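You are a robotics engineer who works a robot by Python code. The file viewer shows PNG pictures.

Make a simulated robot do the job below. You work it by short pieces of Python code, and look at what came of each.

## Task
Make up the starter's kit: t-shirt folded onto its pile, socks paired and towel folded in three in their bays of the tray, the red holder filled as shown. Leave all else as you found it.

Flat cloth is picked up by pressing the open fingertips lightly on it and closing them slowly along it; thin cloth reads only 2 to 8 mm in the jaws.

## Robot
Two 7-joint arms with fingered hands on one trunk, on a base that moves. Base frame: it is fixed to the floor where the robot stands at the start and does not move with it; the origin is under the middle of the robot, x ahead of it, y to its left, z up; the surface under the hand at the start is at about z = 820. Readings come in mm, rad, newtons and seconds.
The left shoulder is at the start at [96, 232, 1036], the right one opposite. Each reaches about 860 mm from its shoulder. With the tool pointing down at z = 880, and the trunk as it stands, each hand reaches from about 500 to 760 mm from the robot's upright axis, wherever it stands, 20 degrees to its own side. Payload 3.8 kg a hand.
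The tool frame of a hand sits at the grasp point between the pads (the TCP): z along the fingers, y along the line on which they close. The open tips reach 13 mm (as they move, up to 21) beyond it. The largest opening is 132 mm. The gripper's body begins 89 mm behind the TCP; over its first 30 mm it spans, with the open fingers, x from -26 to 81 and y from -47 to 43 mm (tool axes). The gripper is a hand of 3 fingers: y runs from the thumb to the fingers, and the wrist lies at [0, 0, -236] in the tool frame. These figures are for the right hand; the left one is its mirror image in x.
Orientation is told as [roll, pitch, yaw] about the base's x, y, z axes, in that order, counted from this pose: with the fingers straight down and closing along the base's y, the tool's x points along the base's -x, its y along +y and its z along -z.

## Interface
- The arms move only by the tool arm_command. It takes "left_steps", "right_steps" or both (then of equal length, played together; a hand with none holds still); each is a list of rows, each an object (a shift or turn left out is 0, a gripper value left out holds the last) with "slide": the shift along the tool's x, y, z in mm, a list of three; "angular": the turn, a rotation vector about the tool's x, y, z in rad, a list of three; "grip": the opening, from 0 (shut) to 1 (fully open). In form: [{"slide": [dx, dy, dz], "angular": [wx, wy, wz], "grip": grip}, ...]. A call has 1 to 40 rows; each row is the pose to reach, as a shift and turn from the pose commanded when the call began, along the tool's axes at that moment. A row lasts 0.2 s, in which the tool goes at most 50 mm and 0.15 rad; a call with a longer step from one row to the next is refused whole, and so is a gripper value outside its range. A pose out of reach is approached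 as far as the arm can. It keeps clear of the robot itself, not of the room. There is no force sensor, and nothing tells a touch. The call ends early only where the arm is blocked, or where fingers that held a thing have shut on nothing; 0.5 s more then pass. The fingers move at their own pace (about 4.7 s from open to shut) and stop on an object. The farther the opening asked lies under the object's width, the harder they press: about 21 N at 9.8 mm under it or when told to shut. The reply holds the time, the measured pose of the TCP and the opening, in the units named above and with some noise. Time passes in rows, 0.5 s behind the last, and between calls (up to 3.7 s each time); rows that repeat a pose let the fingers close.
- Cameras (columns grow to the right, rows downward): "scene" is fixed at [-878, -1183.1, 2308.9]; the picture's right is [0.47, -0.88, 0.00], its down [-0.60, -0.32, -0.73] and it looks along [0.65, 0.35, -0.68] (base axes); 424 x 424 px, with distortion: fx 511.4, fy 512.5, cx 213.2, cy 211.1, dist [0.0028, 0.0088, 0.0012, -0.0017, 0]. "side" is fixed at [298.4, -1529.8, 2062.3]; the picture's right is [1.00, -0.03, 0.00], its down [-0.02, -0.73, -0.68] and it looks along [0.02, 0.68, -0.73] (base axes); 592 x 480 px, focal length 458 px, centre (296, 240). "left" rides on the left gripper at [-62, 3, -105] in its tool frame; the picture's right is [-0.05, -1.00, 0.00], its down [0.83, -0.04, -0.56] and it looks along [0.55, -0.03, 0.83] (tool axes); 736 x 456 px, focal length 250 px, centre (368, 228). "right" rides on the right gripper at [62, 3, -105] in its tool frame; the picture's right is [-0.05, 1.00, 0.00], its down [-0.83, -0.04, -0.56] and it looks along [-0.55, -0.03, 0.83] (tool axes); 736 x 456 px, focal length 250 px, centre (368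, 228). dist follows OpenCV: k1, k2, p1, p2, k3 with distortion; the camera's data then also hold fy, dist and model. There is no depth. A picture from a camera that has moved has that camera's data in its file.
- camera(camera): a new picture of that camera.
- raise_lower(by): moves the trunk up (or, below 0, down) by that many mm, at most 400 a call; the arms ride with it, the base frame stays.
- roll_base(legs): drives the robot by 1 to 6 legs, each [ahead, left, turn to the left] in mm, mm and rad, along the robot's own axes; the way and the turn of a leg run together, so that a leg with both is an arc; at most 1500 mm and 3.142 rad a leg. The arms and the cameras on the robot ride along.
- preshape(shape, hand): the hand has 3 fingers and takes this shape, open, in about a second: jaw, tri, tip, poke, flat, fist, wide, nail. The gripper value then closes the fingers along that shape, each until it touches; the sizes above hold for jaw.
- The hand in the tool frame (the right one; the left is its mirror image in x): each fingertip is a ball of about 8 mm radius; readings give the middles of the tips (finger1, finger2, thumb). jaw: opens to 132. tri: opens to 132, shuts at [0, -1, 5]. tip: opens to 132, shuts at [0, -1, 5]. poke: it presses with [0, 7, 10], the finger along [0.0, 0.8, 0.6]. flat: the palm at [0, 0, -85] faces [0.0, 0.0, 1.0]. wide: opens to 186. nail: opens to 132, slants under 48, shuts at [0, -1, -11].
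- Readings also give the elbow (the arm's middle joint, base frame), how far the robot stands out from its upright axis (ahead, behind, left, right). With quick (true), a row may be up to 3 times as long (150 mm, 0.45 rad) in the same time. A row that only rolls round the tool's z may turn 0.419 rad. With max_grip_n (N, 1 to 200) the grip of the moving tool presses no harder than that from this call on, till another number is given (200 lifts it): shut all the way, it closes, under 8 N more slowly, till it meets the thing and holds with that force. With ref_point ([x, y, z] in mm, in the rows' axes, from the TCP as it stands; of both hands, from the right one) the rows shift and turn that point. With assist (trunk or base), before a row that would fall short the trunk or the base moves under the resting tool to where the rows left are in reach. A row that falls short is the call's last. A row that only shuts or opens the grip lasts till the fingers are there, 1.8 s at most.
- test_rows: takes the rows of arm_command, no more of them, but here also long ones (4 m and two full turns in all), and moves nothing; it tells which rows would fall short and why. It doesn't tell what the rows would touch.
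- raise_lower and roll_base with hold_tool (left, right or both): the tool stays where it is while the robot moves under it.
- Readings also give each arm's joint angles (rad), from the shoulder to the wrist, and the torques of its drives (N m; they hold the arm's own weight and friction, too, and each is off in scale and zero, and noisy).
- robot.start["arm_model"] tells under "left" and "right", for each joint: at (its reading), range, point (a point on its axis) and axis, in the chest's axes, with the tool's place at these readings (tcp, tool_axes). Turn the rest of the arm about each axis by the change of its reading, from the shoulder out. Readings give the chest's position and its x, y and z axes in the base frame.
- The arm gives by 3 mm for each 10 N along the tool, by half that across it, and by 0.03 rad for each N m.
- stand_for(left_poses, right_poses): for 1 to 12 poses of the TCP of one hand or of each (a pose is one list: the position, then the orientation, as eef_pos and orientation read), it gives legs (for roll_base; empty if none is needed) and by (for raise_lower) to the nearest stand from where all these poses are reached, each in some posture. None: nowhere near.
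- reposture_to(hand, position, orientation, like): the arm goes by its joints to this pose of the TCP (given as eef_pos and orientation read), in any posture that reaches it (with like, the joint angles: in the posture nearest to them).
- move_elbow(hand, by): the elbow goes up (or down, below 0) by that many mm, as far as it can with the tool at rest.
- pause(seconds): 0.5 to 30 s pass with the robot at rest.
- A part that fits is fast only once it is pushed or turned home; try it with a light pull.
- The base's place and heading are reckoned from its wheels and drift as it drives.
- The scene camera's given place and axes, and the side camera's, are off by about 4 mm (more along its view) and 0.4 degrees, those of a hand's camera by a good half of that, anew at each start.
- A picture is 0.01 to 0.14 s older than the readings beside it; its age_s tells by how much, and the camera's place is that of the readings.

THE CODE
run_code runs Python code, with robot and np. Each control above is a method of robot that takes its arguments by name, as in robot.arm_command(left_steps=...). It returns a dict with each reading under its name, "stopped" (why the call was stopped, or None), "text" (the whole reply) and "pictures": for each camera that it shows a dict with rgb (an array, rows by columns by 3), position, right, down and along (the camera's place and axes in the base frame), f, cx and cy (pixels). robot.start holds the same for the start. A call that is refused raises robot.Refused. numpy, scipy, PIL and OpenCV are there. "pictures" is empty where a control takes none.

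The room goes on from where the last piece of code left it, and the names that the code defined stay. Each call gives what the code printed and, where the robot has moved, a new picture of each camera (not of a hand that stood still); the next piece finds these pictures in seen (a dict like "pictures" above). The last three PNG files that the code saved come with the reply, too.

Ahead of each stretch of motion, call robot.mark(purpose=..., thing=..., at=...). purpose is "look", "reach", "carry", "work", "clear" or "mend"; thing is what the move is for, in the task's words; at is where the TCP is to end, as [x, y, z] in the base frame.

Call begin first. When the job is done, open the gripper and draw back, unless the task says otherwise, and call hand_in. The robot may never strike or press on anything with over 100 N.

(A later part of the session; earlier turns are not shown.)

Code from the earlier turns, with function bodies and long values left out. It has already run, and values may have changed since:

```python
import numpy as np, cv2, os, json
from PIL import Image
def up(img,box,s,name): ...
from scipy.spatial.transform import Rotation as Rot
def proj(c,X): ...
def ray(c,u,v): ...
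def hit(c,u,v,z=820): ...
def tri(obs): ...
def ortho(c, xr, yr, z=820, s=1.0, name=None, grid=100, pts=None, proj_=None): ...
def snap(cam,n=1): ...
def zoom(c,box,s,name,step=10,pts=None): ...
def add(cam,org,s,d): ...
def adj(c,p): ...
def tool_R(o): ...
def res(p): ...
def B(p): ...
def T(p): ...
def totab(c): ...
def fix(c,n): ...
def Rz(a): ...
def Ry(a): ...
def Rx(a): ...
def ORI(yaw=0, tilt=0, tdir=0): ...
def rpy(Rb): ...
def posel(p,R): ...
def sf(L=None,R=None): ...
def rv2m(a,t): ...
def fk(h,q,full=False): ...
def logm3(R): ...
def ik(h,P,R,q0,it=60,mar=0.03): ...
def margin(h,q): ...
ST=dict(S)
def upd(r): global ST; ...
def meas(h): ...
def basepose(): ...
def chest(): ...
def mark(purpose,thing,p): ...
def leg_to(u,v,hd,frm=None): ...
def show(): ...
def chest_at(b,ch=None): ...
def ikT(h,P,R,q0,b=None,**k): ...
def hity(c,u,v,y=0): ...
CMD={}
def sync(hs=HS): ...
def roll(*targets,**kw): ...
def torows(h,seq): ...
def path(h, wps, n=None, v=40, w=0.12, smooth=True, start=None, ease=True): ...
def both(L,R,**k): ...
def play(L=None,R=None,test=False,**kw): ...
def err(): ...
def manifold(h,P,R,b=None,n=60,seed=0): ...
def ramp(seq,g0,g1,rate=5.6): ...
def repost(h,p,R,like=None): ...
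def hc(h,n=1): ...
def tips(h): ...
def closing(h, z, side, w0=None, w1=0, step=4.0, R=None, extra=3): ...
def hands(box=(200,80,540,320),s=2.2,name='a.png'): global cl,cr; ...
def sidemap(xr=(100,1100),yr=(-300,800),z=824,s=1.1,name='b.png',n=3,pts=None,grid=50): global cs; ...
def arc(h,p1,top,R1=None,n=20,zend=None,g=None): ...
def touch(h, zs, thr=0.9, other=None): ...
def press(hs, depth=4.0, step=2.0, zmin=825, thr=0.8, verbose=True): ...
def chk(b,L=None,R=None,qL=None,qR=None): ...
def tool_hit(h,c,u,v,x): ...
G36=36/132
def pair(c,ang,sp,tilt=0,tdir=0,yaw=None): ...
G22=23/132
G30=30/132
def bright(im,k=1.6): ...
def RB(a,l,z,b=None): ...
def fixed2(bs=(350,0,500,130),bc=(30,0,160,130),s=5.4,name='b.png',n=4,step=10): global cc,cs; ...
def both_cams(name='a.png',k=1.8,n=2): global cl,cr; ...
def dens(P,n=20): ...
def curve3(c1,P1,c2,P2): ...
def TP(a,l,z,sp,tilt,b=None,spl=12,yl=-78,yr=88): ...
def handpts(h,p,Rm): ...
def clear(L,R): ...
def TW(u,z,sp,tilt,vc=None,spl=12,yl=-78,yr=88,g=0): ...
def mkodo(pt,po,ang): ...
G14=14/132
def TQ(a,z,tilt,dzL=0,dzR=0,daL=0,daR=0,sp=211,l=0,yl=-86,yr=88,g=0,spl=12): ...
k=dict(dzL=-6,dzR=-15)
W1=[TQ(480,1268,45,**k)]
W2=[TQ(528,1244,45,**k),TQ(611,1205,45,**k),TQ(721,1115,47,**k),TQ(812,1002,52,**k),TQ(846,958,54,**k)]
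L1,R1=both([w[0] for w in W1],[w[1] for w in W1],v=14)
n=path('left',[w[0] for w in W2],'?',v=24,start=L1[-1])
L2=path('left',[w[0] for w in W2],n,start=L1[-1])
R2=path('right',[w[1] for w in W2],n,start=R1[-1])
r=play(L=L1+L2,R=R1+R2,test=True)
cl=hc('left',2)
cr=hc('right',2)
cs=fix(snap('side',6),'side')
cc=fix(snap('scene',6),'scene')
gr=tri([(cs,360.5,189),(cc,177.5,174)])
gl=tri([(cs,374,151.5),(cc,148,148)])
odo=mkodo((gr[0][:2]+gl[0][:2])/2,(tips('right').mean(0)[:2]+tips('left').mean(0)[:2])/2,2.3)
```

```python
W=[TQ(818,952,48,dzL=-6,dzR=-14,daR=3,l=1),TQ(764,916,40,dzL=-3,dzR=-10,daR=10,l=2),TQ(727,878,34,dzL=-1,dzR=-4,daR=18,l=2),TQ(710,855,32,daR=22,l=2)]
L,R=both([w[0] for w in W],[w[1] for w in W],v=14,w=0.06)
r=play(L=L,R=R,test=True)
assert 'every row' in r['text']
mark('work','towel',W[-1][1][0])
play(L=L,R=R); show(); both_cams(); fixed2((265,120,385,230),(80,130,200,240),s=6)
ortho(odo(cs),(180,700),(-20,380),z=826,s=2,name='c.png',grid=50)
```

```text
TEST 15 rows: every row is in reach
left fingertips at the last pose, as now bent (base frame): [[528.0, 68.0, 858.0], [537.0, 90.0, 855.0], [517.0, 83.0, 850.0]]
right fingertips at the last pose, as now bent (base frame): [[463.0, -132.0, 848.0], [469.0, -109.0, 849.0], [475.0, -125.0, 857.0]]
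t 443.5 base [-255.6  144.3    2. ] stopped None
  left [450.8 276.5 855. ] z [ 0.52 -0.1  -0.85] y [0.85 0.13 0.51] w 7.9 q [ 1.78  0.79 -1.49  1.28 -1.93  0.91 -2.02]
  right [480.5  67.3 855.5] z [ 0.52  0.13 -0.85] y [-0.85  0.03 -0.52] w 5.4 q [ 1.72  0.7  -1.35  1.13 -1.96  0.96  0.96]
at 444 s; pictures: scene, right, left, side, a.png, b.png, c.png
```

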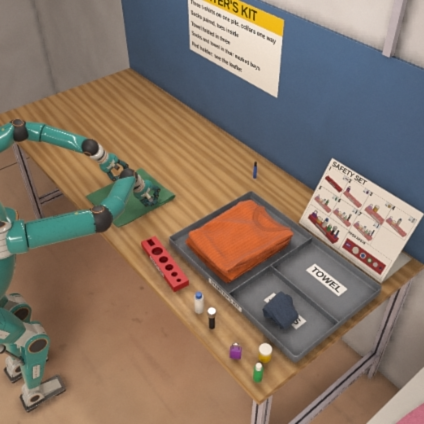

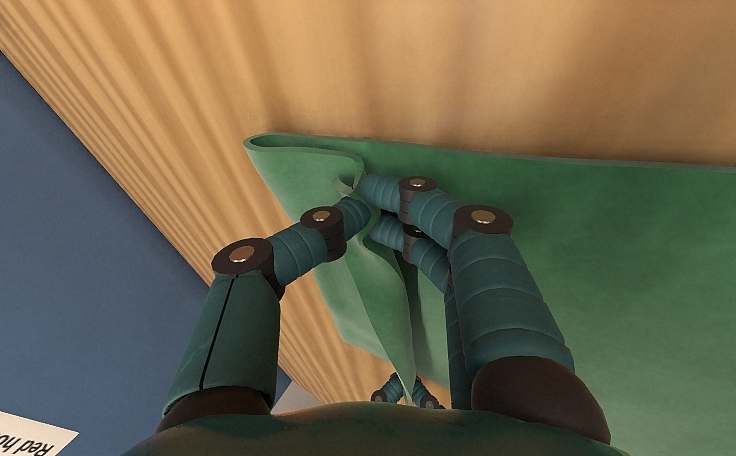

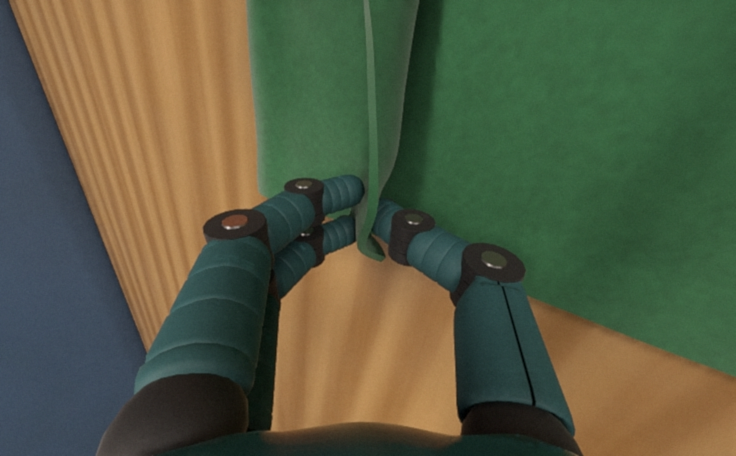

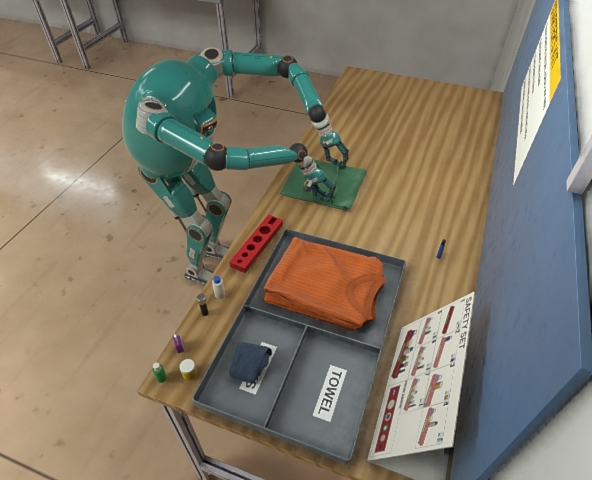

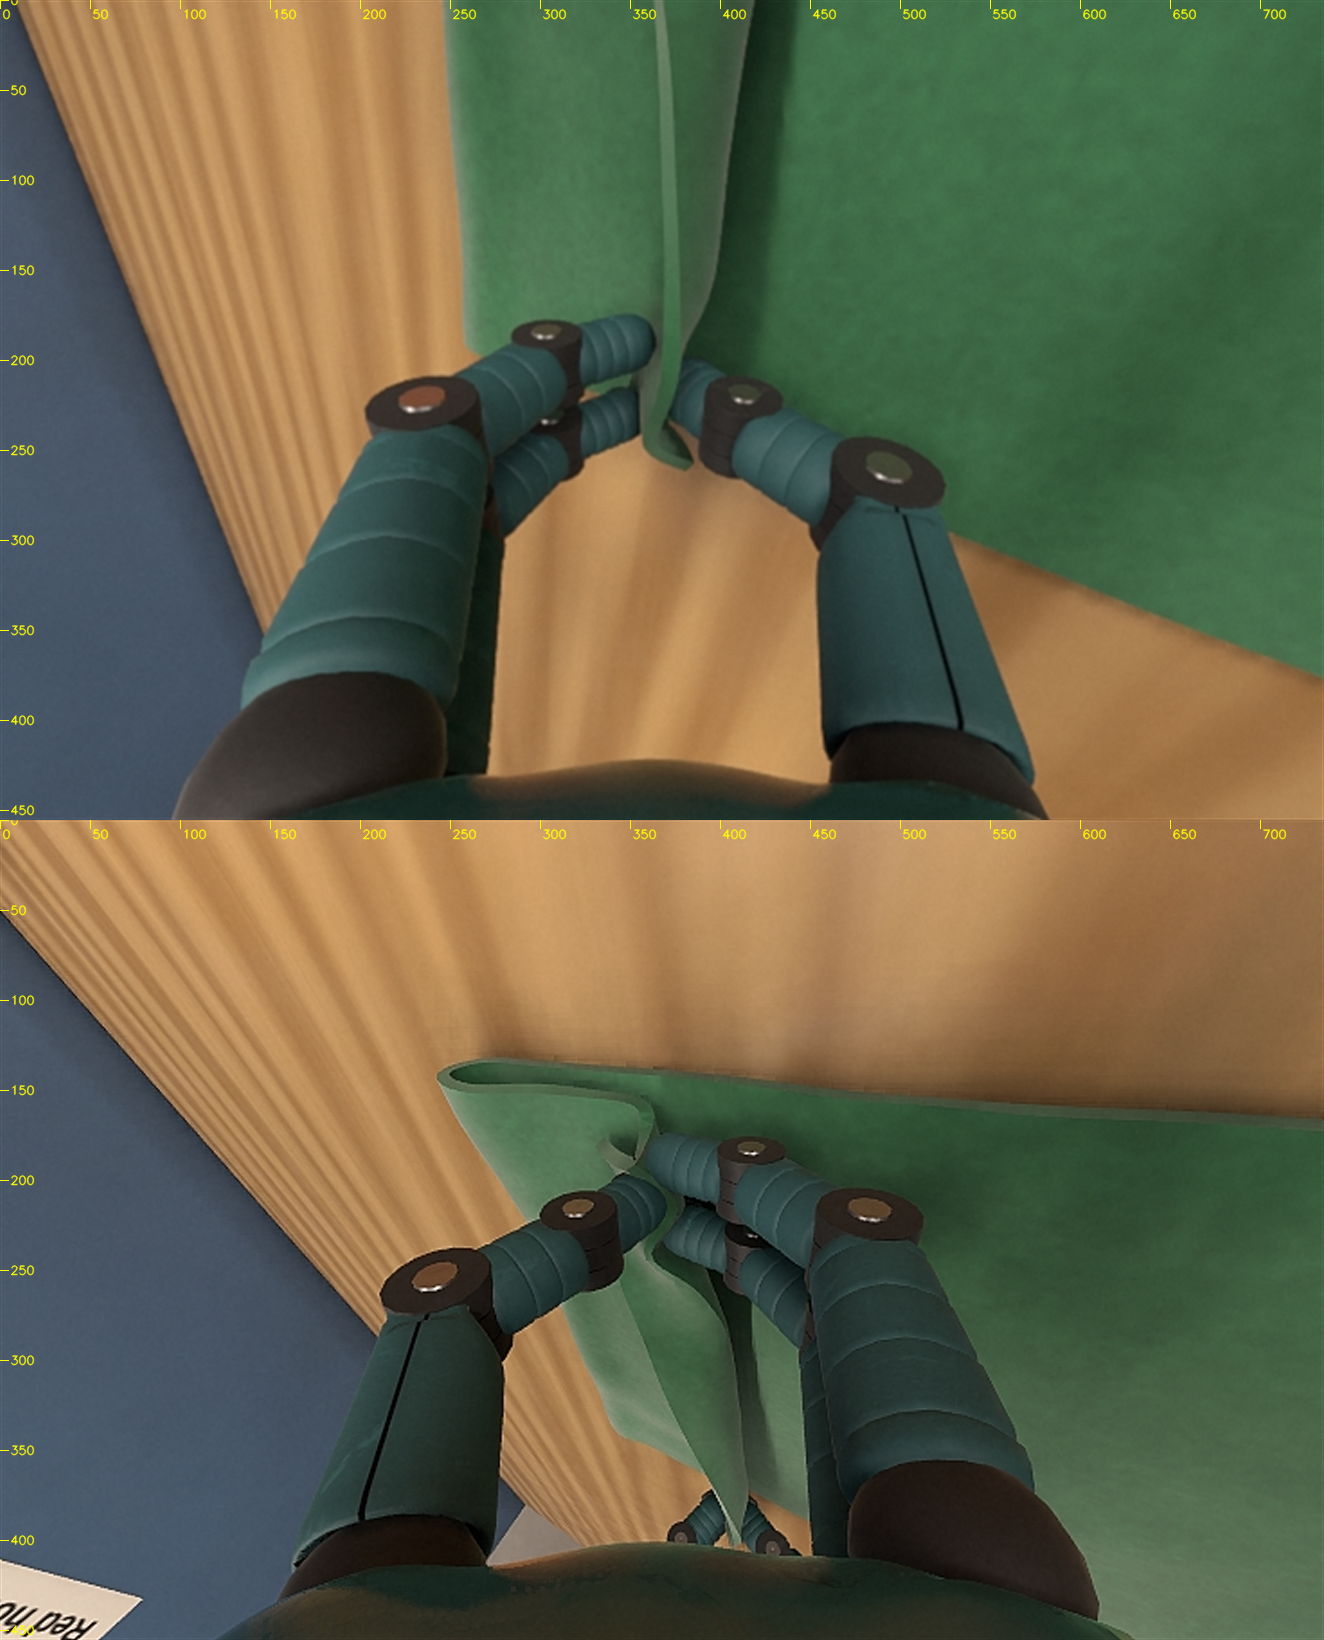

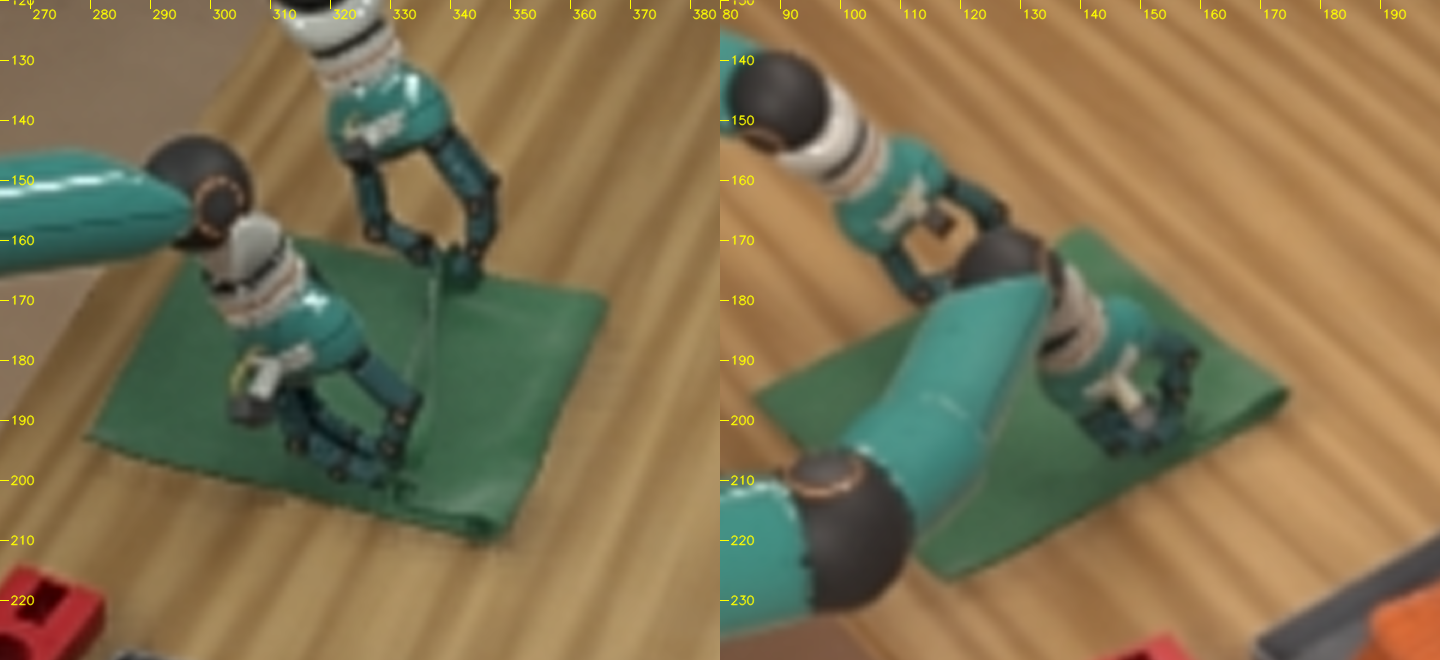

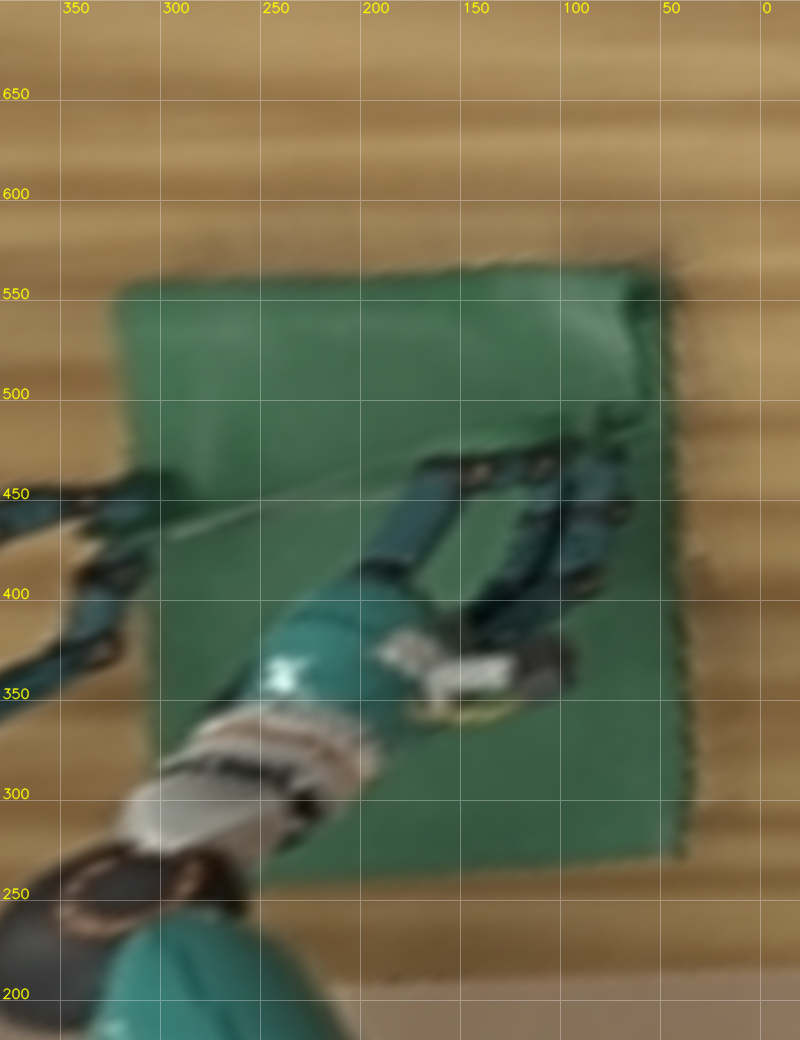

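```python
h_=basepose()[2]
Wa=[TQ(709,857,32,daR=22,l=2,g=G14),TQ(696,866,31,daR=22,l=2,g=G22,sp=214),TQ(668,905,24,daR=16,l=3,g=G30,sp=216)]
Lw=[w[0] for w in Wa]+[(RB(610,112,950),ORI(h_-90,8,h_),G30),(RB(570,105,962),ORI(h_-90,0,0),G36)]
Rw=[w[1] for w in Wa]+[(RB(620,-112,950),ORI(h_+170,8,h_),G30),(RB(570,-95,962),ORI(h_+268,0,0),G36)]
La,Ra=both(Lw[:3],Rw[:3],v=18,w=0.1)
La=[(La[0][0],La[0][1],G14)]*2+[(p,r_,max(g,G14)) for p,r_,g in La[1:]]; Ra=[(Ra[0][0],Ra[0][1],G14)]*2+[(p,r_,max(g,G14)) for p,r_,g in Ra[1:]]
Lb=path('left',Lw[3:],26,start=La[-1]); Rb=path('right',Rw[3:],26,start=Ra[-1])
L=La+Lb; R=Ra+Rb; print(len(L),clear(L,R))
print(max(np.linalg.norm(Rot.from_matrix(R[i][1].T@R[i+1][1]).as_rotvec()) for i in range(len(R)-1)))
chk(basepose(),R=[R[i][:2] for i in range(8,len(R),4)]+[R[-1][:2]])
k=len(La)+13
r=play(L=L[:k],R=R[:k],test=True)
assert 'every row' in r['text']
mark('clear','towel',R[-1][0])
r=play(L=L[:k],R=R[:k])
if not r['stopped']:
    r=play(L=L[k:],R=R[k:],test=True)
    if 'every row' in r['text']: play(L=L[k:],R=R[k:])
show(); both_cams()
cs=fix(snap('side',5),'side'); ortho(odo(cs),(180,700),(-20,380),z=828,s=2,name='c.png',grid=50)
```

```text
36 [ 96.  96.  96.  96.  97.  98.  98.  97.  95.  95.  96.  98.  99. 100.
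 100. 100.  99.  95.  90.  86.  81.  78.  77.  77.  78.  79.  81.  80.
  68.  56.  44.  33.  22.  13.   7.   4.]
0.1293410562432071
   right [436.  64. 899.] e 0.0 q [ 1.82  0.8  -1.36  1.29 -1.81  1.15  0.99] mar 0.85 elbow [ 136. -178. 1137.]
   right [417.  60. 917.] e 0.0 q [ 1.87  0.84 -1.38  1.31 -1.68  1.21  0.65] mar 0.8 elbow [ 133. -185. 1155.]
   right [393.  56. 936.] e 0.0 q [ 1.93  0.85 -1.4   1.31 -1.55  1.31  0.11] mar 0.7 elbow [ 131. -183. 1173.]
   right [372.  54. 948.] e 0.0 q [ 2.    0.83 -1.45  1.29 -1.47  1.41 -0.39] mar 0.6 elbow [ 132. -171. 1190.]
   right [354.  55. 954.] e 0.0 q [ 2.03  0.85 -1.48  1.33 -1.42  1.43 -0.88] mar 0.58 elbow [ 130. -174. 1199.]
   right [338.  59. 959.] e 0.0 q [ 2.05  0.85 -1.49  1.35 -1.36  1.45 -1.39] mar 0.56 elbow [ 128. -176. 1205.]
   right [324.  65. 962.] e 0.0 q [ 2.07  0.84 -1.51  1.35 -1.31  1.48 -1.89] mar 0.53 elbow [ 129. -169. 1210.]
   right [317.  70. 962.] e 0.0 q [ 2.09  0.82 -1.53  1.35 -1.29  1.49 -2.16] mar 0.51 elbow [ 129. -163. 1213.]
TEST 23 rows: every row is in reach
left fingertips at the last pose, as now bent (base frame): [[452.0, 101.0, 939.0], [461.0, 123.0, 939.0], [440.0, 118.0, 937.0]]
right fingertips at the last pose, as now bent (base frame): [[366.0, -99.0, 950.0], [343.0, -92.0, 946.0], [359.0, -84.0, 950.0]]
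TEST 13 rows: every row is in reach
left fingertips at the last pose, as now bent (base frame): [[408.0, 110.0, 957.0], [417.0, 132.0, 956.0], [368.0, 138.0, 957.0]]
right fingertips at the last pose, as now bent (base frame): [[346.0, -56.0, 957.0], [337.0, -78.0, 957.0], [298.0, -49.0, 958.0]]
t 452.4 base [-255.6  144.3    2. ] stopped None
  left [310.7 269.5 961.4] z [ 0. -0. -1.] y [1.   0.03 0.  ] w 32.8 q [ 1.99  0.84 -1.4   1.37 -1.39  1.56 -2.19]
  right [318.   70.  961.4] z [ 0.  0. -1.] y [1. 0. 0.] w 33.8 q [ 1.92  0.79 -1.27  1.34 -1.47  1.64 -2.13]
at 452 s; pictures: scene, right, left, side, a.png, c.png
```

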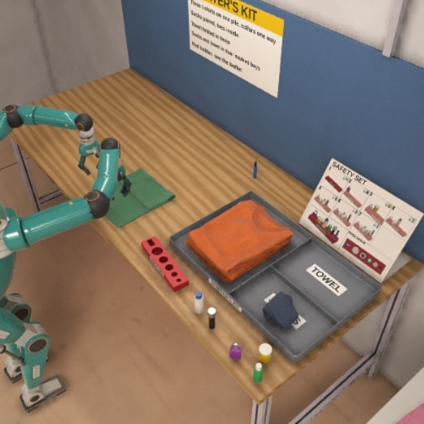

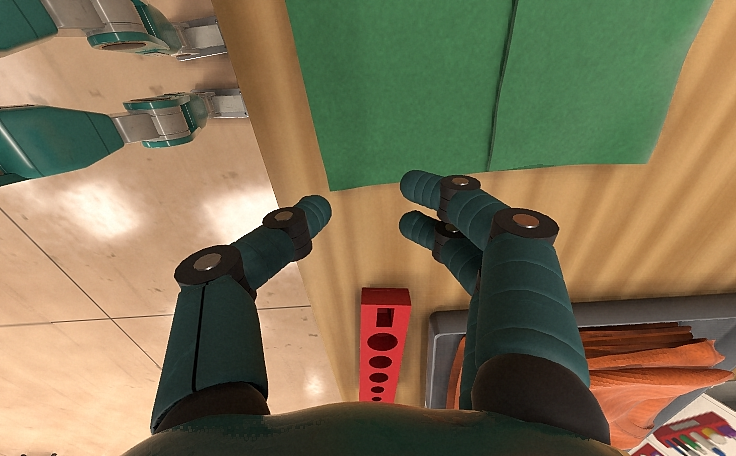

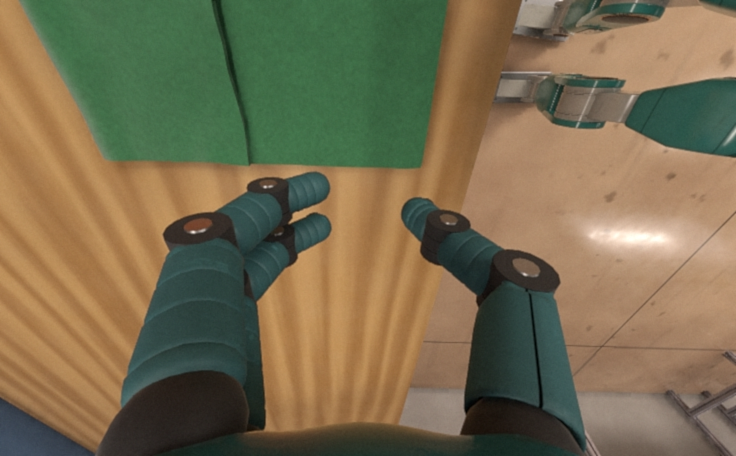

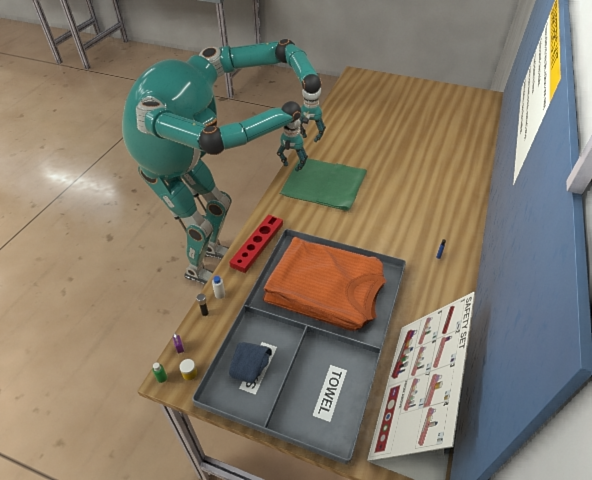

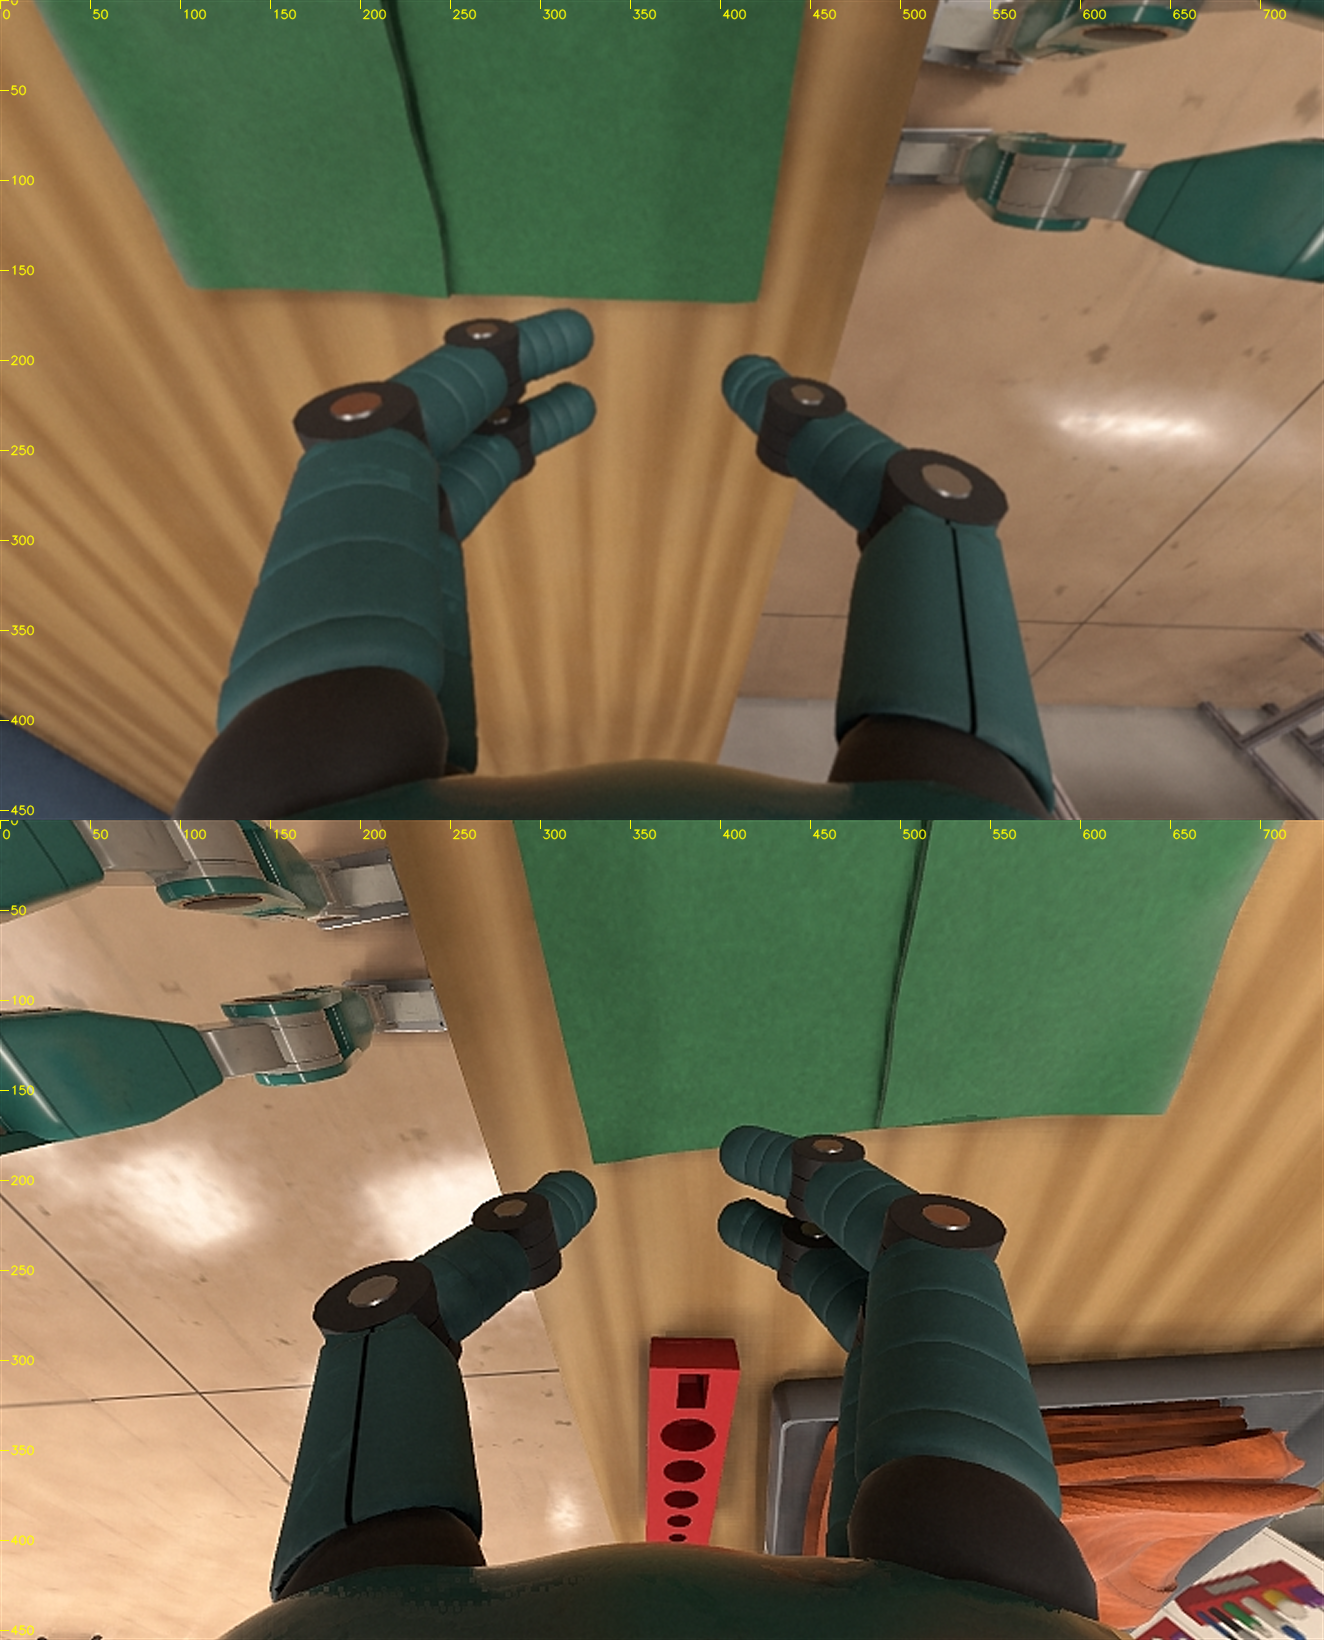

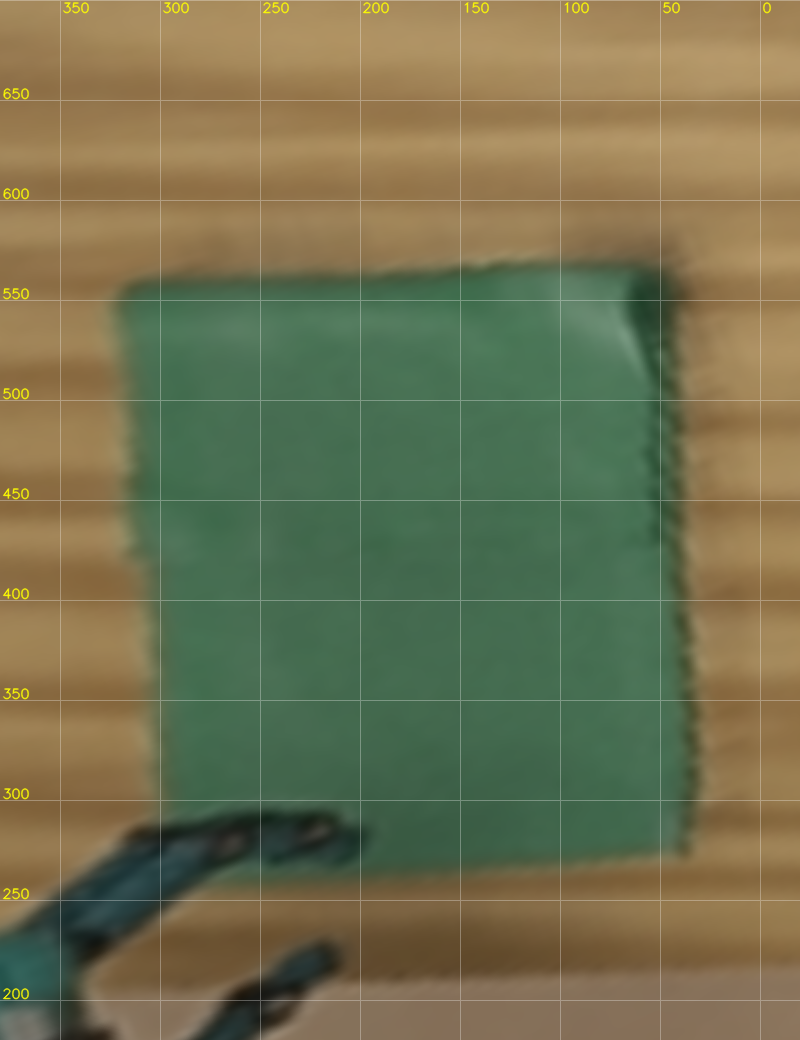

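```python
print('R cam',[np.round(hit(cr,*p,z)) for p,z in [((330,190),826),((487,171),830),((647,163),832)]])
print('L cam',[np.round(hit(cl,*p,z)) for p,z in [((420,167),826),((249,164),830),((104,159),830)]])
p=RB(253,0,0); mark('reach','towel',(570,80,960))
r=roll((p[0],p[1],2.3)); print(r['stopped']); sync(); show(); both_cams()
Image.fromarray(np.hstack([ortho(cl,(400,640),(180,360),z=830,s=4,grid=20),ortho(cr,(400,640),(10,190),z=830,s=4,grid=20)])).save('b.png')
```

```text
R cam [array([276.,  23., 826.]), array([434.,  38., 830.]), array([585.,  39., 832.])]
L cam [array([257., 290., 826.]), array([423., 299., 830.]), array([562., 306., 830.])]
None
t 454.6 base [  9.  152.7   2.2] stopped None
  left [571.9 279.4 961. ] z [ 0. -0. -1.] y [1.   0.04 0.  ] w 32.8 q [ 1.99  0.84 -1.4   1.36 -1.39  1.56 -2.19]
  right [580.   79.9 961.4] z [ 0.  0. -1.] y [1.   0.01 0.  ] w 33.8 q [ 1.92  0.79 -1.27  1.34 -1.47  1.64 -2.13]
at 455 s; pictures: scene, right, left, side, a.png, b.png
```

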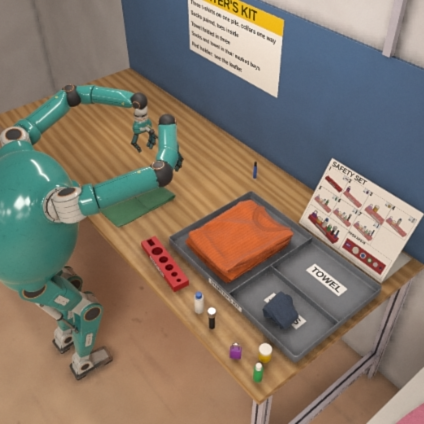

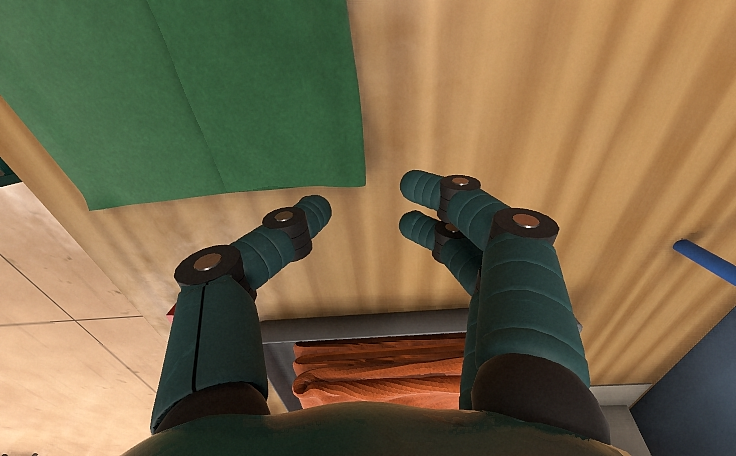

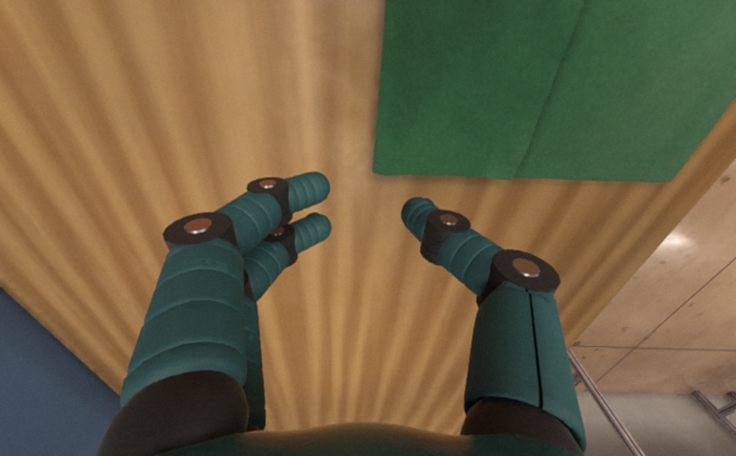

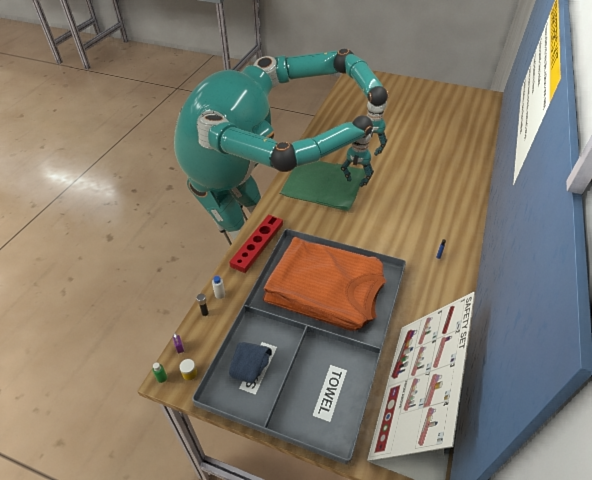

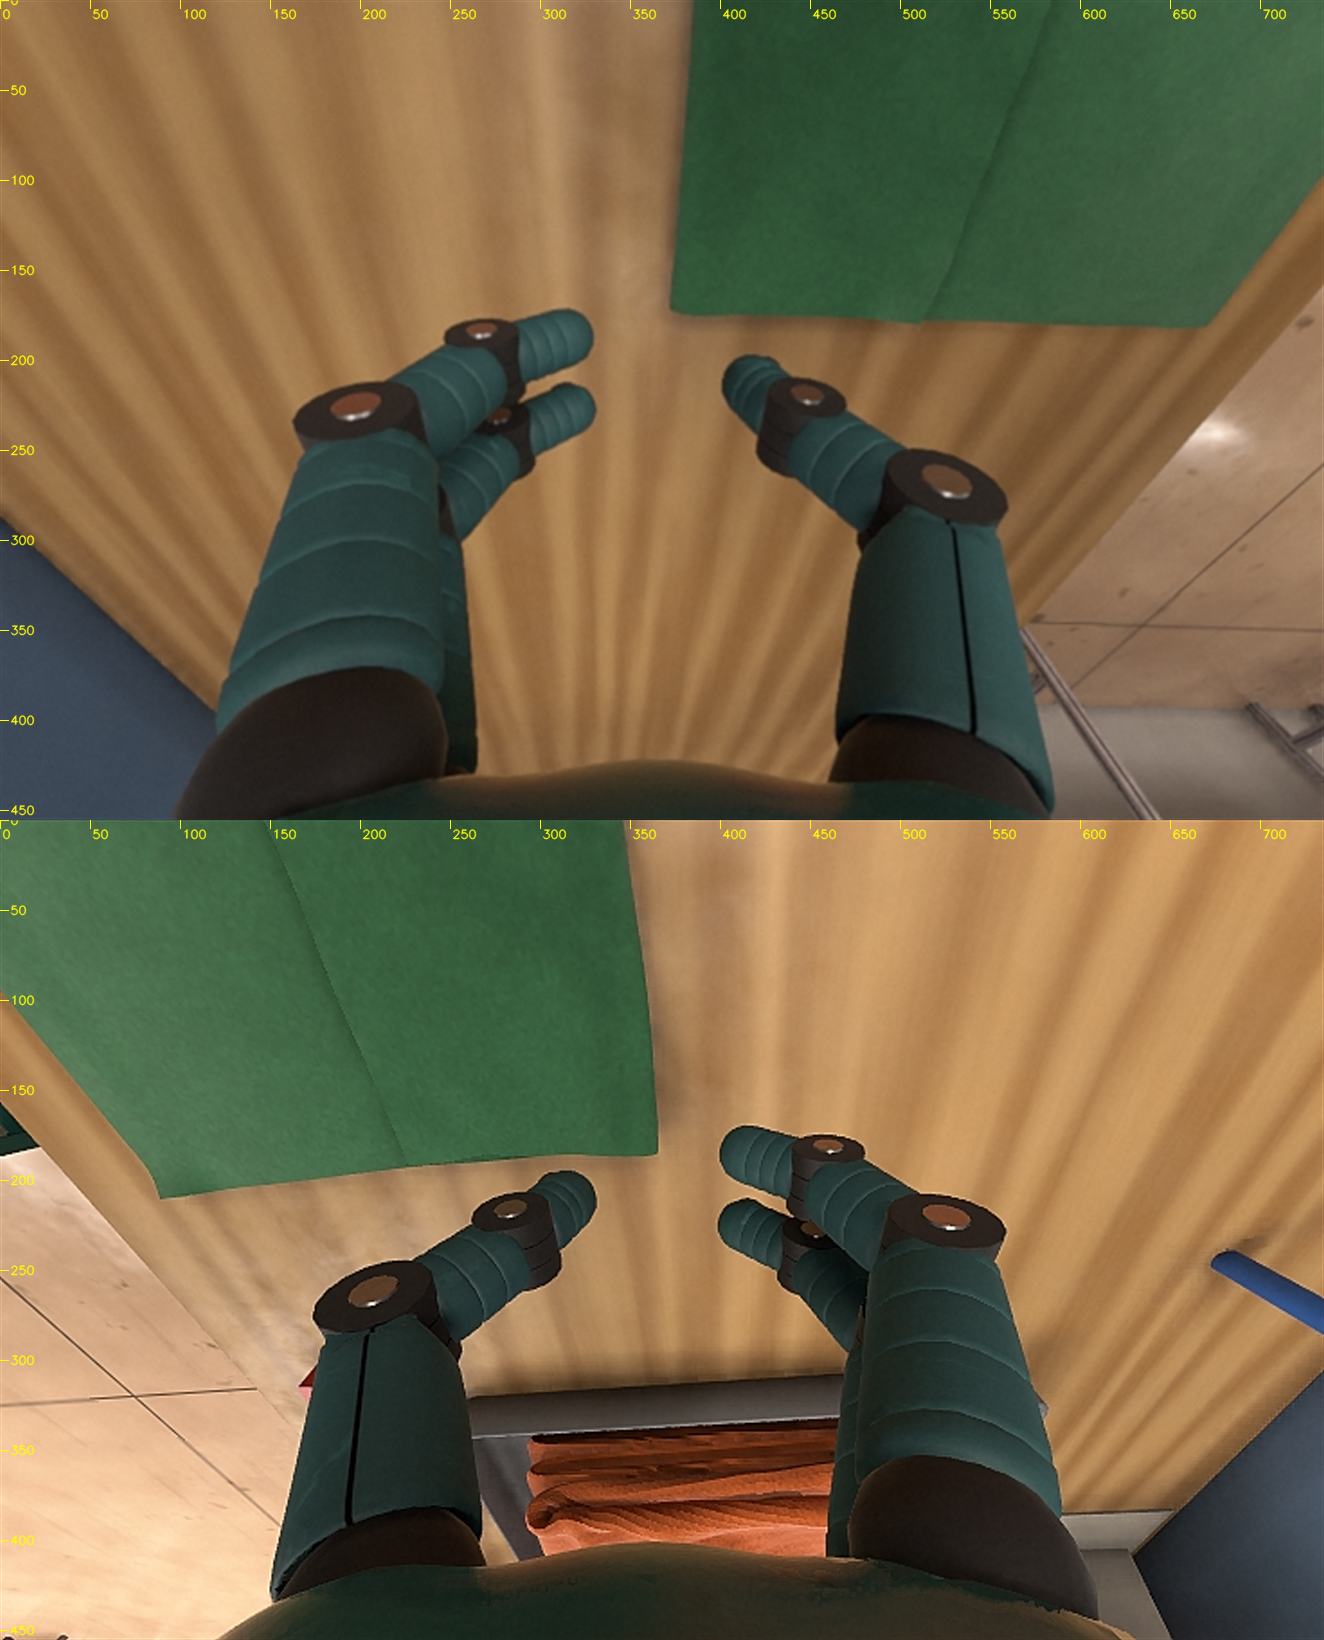

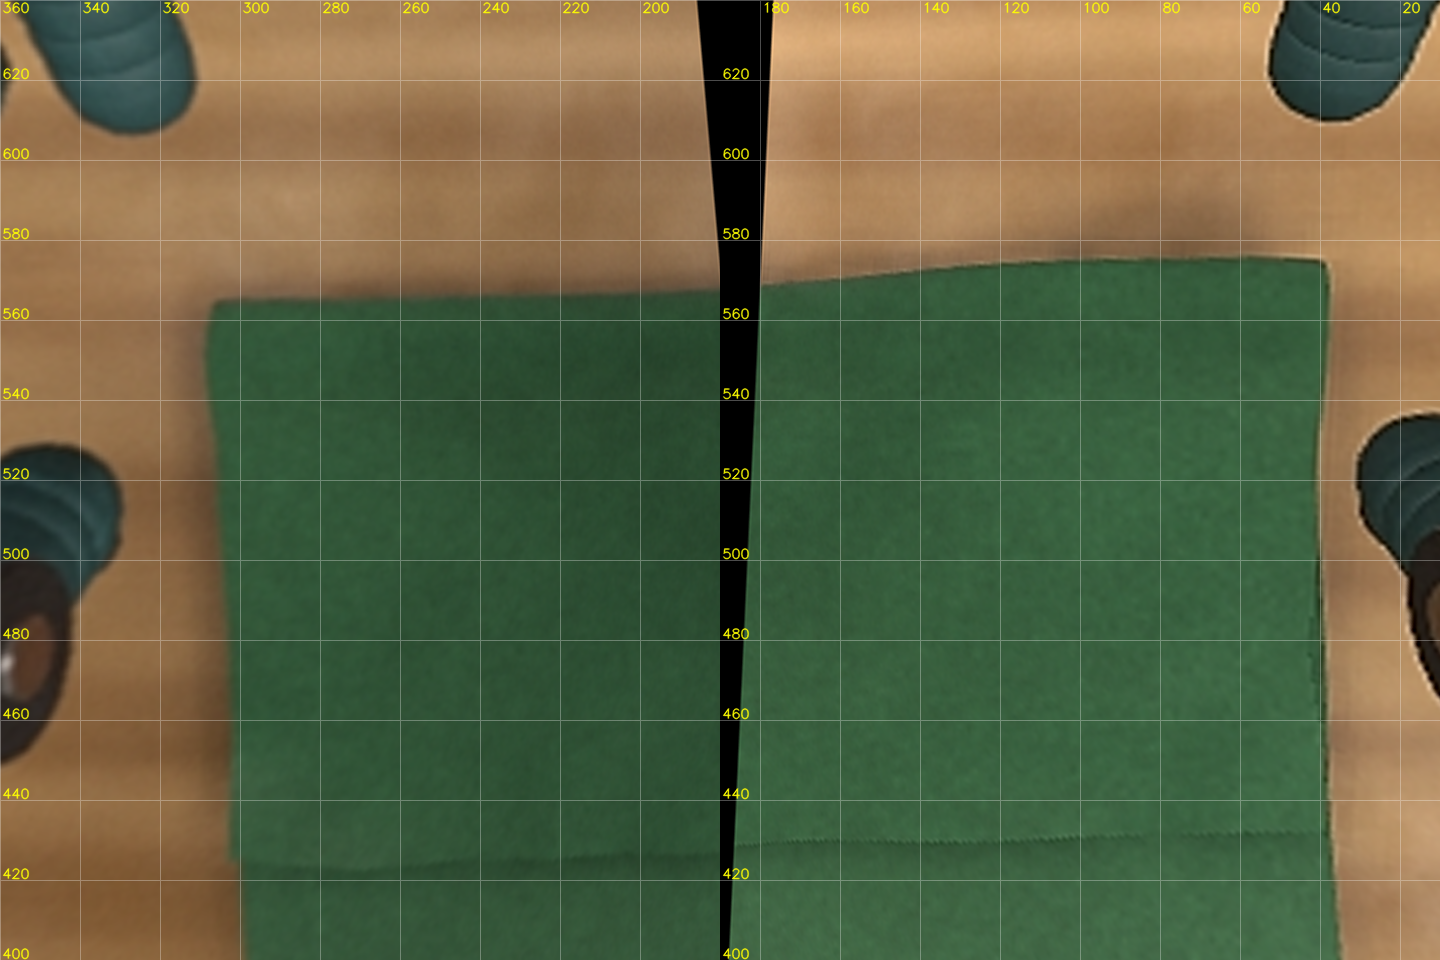

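```python
RLp=ORI(-88,8,182); RRp=ORI(272,8,182)
mark('reach','towel',(564,75,838))
L,R=both([((553.5,274,846),RLp,G36)],[((564,74,846),RRp,G36)],v=26)
r=play(L=L,R=R,test=True)
assert 'every row' in r['text']
play(L=L,R=R)
d=press(['left','right'],4.0,step=4.0); print(d)
cl=hc('left');cr=hc('right'); im1=np.hstack([zoom(c,(250,110,500,290),3,None,0) for c in (cl,cr)])
play(L=closing('left',CMD['left'][0][2],-1,w0=33,step=3.0),R=closing('right',CMD['right'][0][2],-1,w0=33,step=3.0)); show()
print(ST['left_fingertips'],ST['right_fingertips'])
cl=hc('left');cr=hc('right'); im2=np.hstack([zoom(c,(250,110,500,290),3,None,0) for c in (cl,cr)])
Image.fromarray(np.vstack([im1,im2])).save('a.png')
```

```text
TEST 7 rows: every row is in reach
left fingertips at the last pose, as now bent (base frame): [[635.0, 20.0, 838.0], [643.0, 43.0, 837.0], [591.0, 50.0, 845.0]]
right fingertips at the last pose, as now bent (base frame): [[575.0, -146.0, 838.0], [567.0, -168.0, 838.0], [524.0, -139.0, 846.0]]
   left 842.0 e 0.1   right 842.0 e 1.5
   left 838.0 e 2.2   right 839.5 e 3.5
   left 836.2 e 3.4   right 839.5 e 4.1
{'left': np.float64(839.5999999999999), 'right': np.float64(843.5999999999999)}
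t 461.4 base [  9.4 152.8   2.2] stopped None
  left [539.2 272.8 838.4] z [-0.14 -0.01 -0.99] y [ 0.99  0.04 -0.14] w 8.3 q [ 1.79  0.76 -1.44  1.35 -1.42  1.46 -2.19]
  right [549.5  75.2 841.2] z [-0.13 -0.   -0.99] y [ 0.99  0.03 -0.13] w 10.8 q [ 1.73  0.73 -1.32  1.33 -1.5   1.54 -2.18]
[[-12.0, 8.2, 4.1], [12.3, 8.0, 4.0], [0.3, -7.3, 1.7]] [[12.0, 9.5, 4.0], [-11.7, 10.4, 4.0], [0.4, -7.4, 1.3]]
at 461 s; pictures: scene, right, left, side, a.png
```

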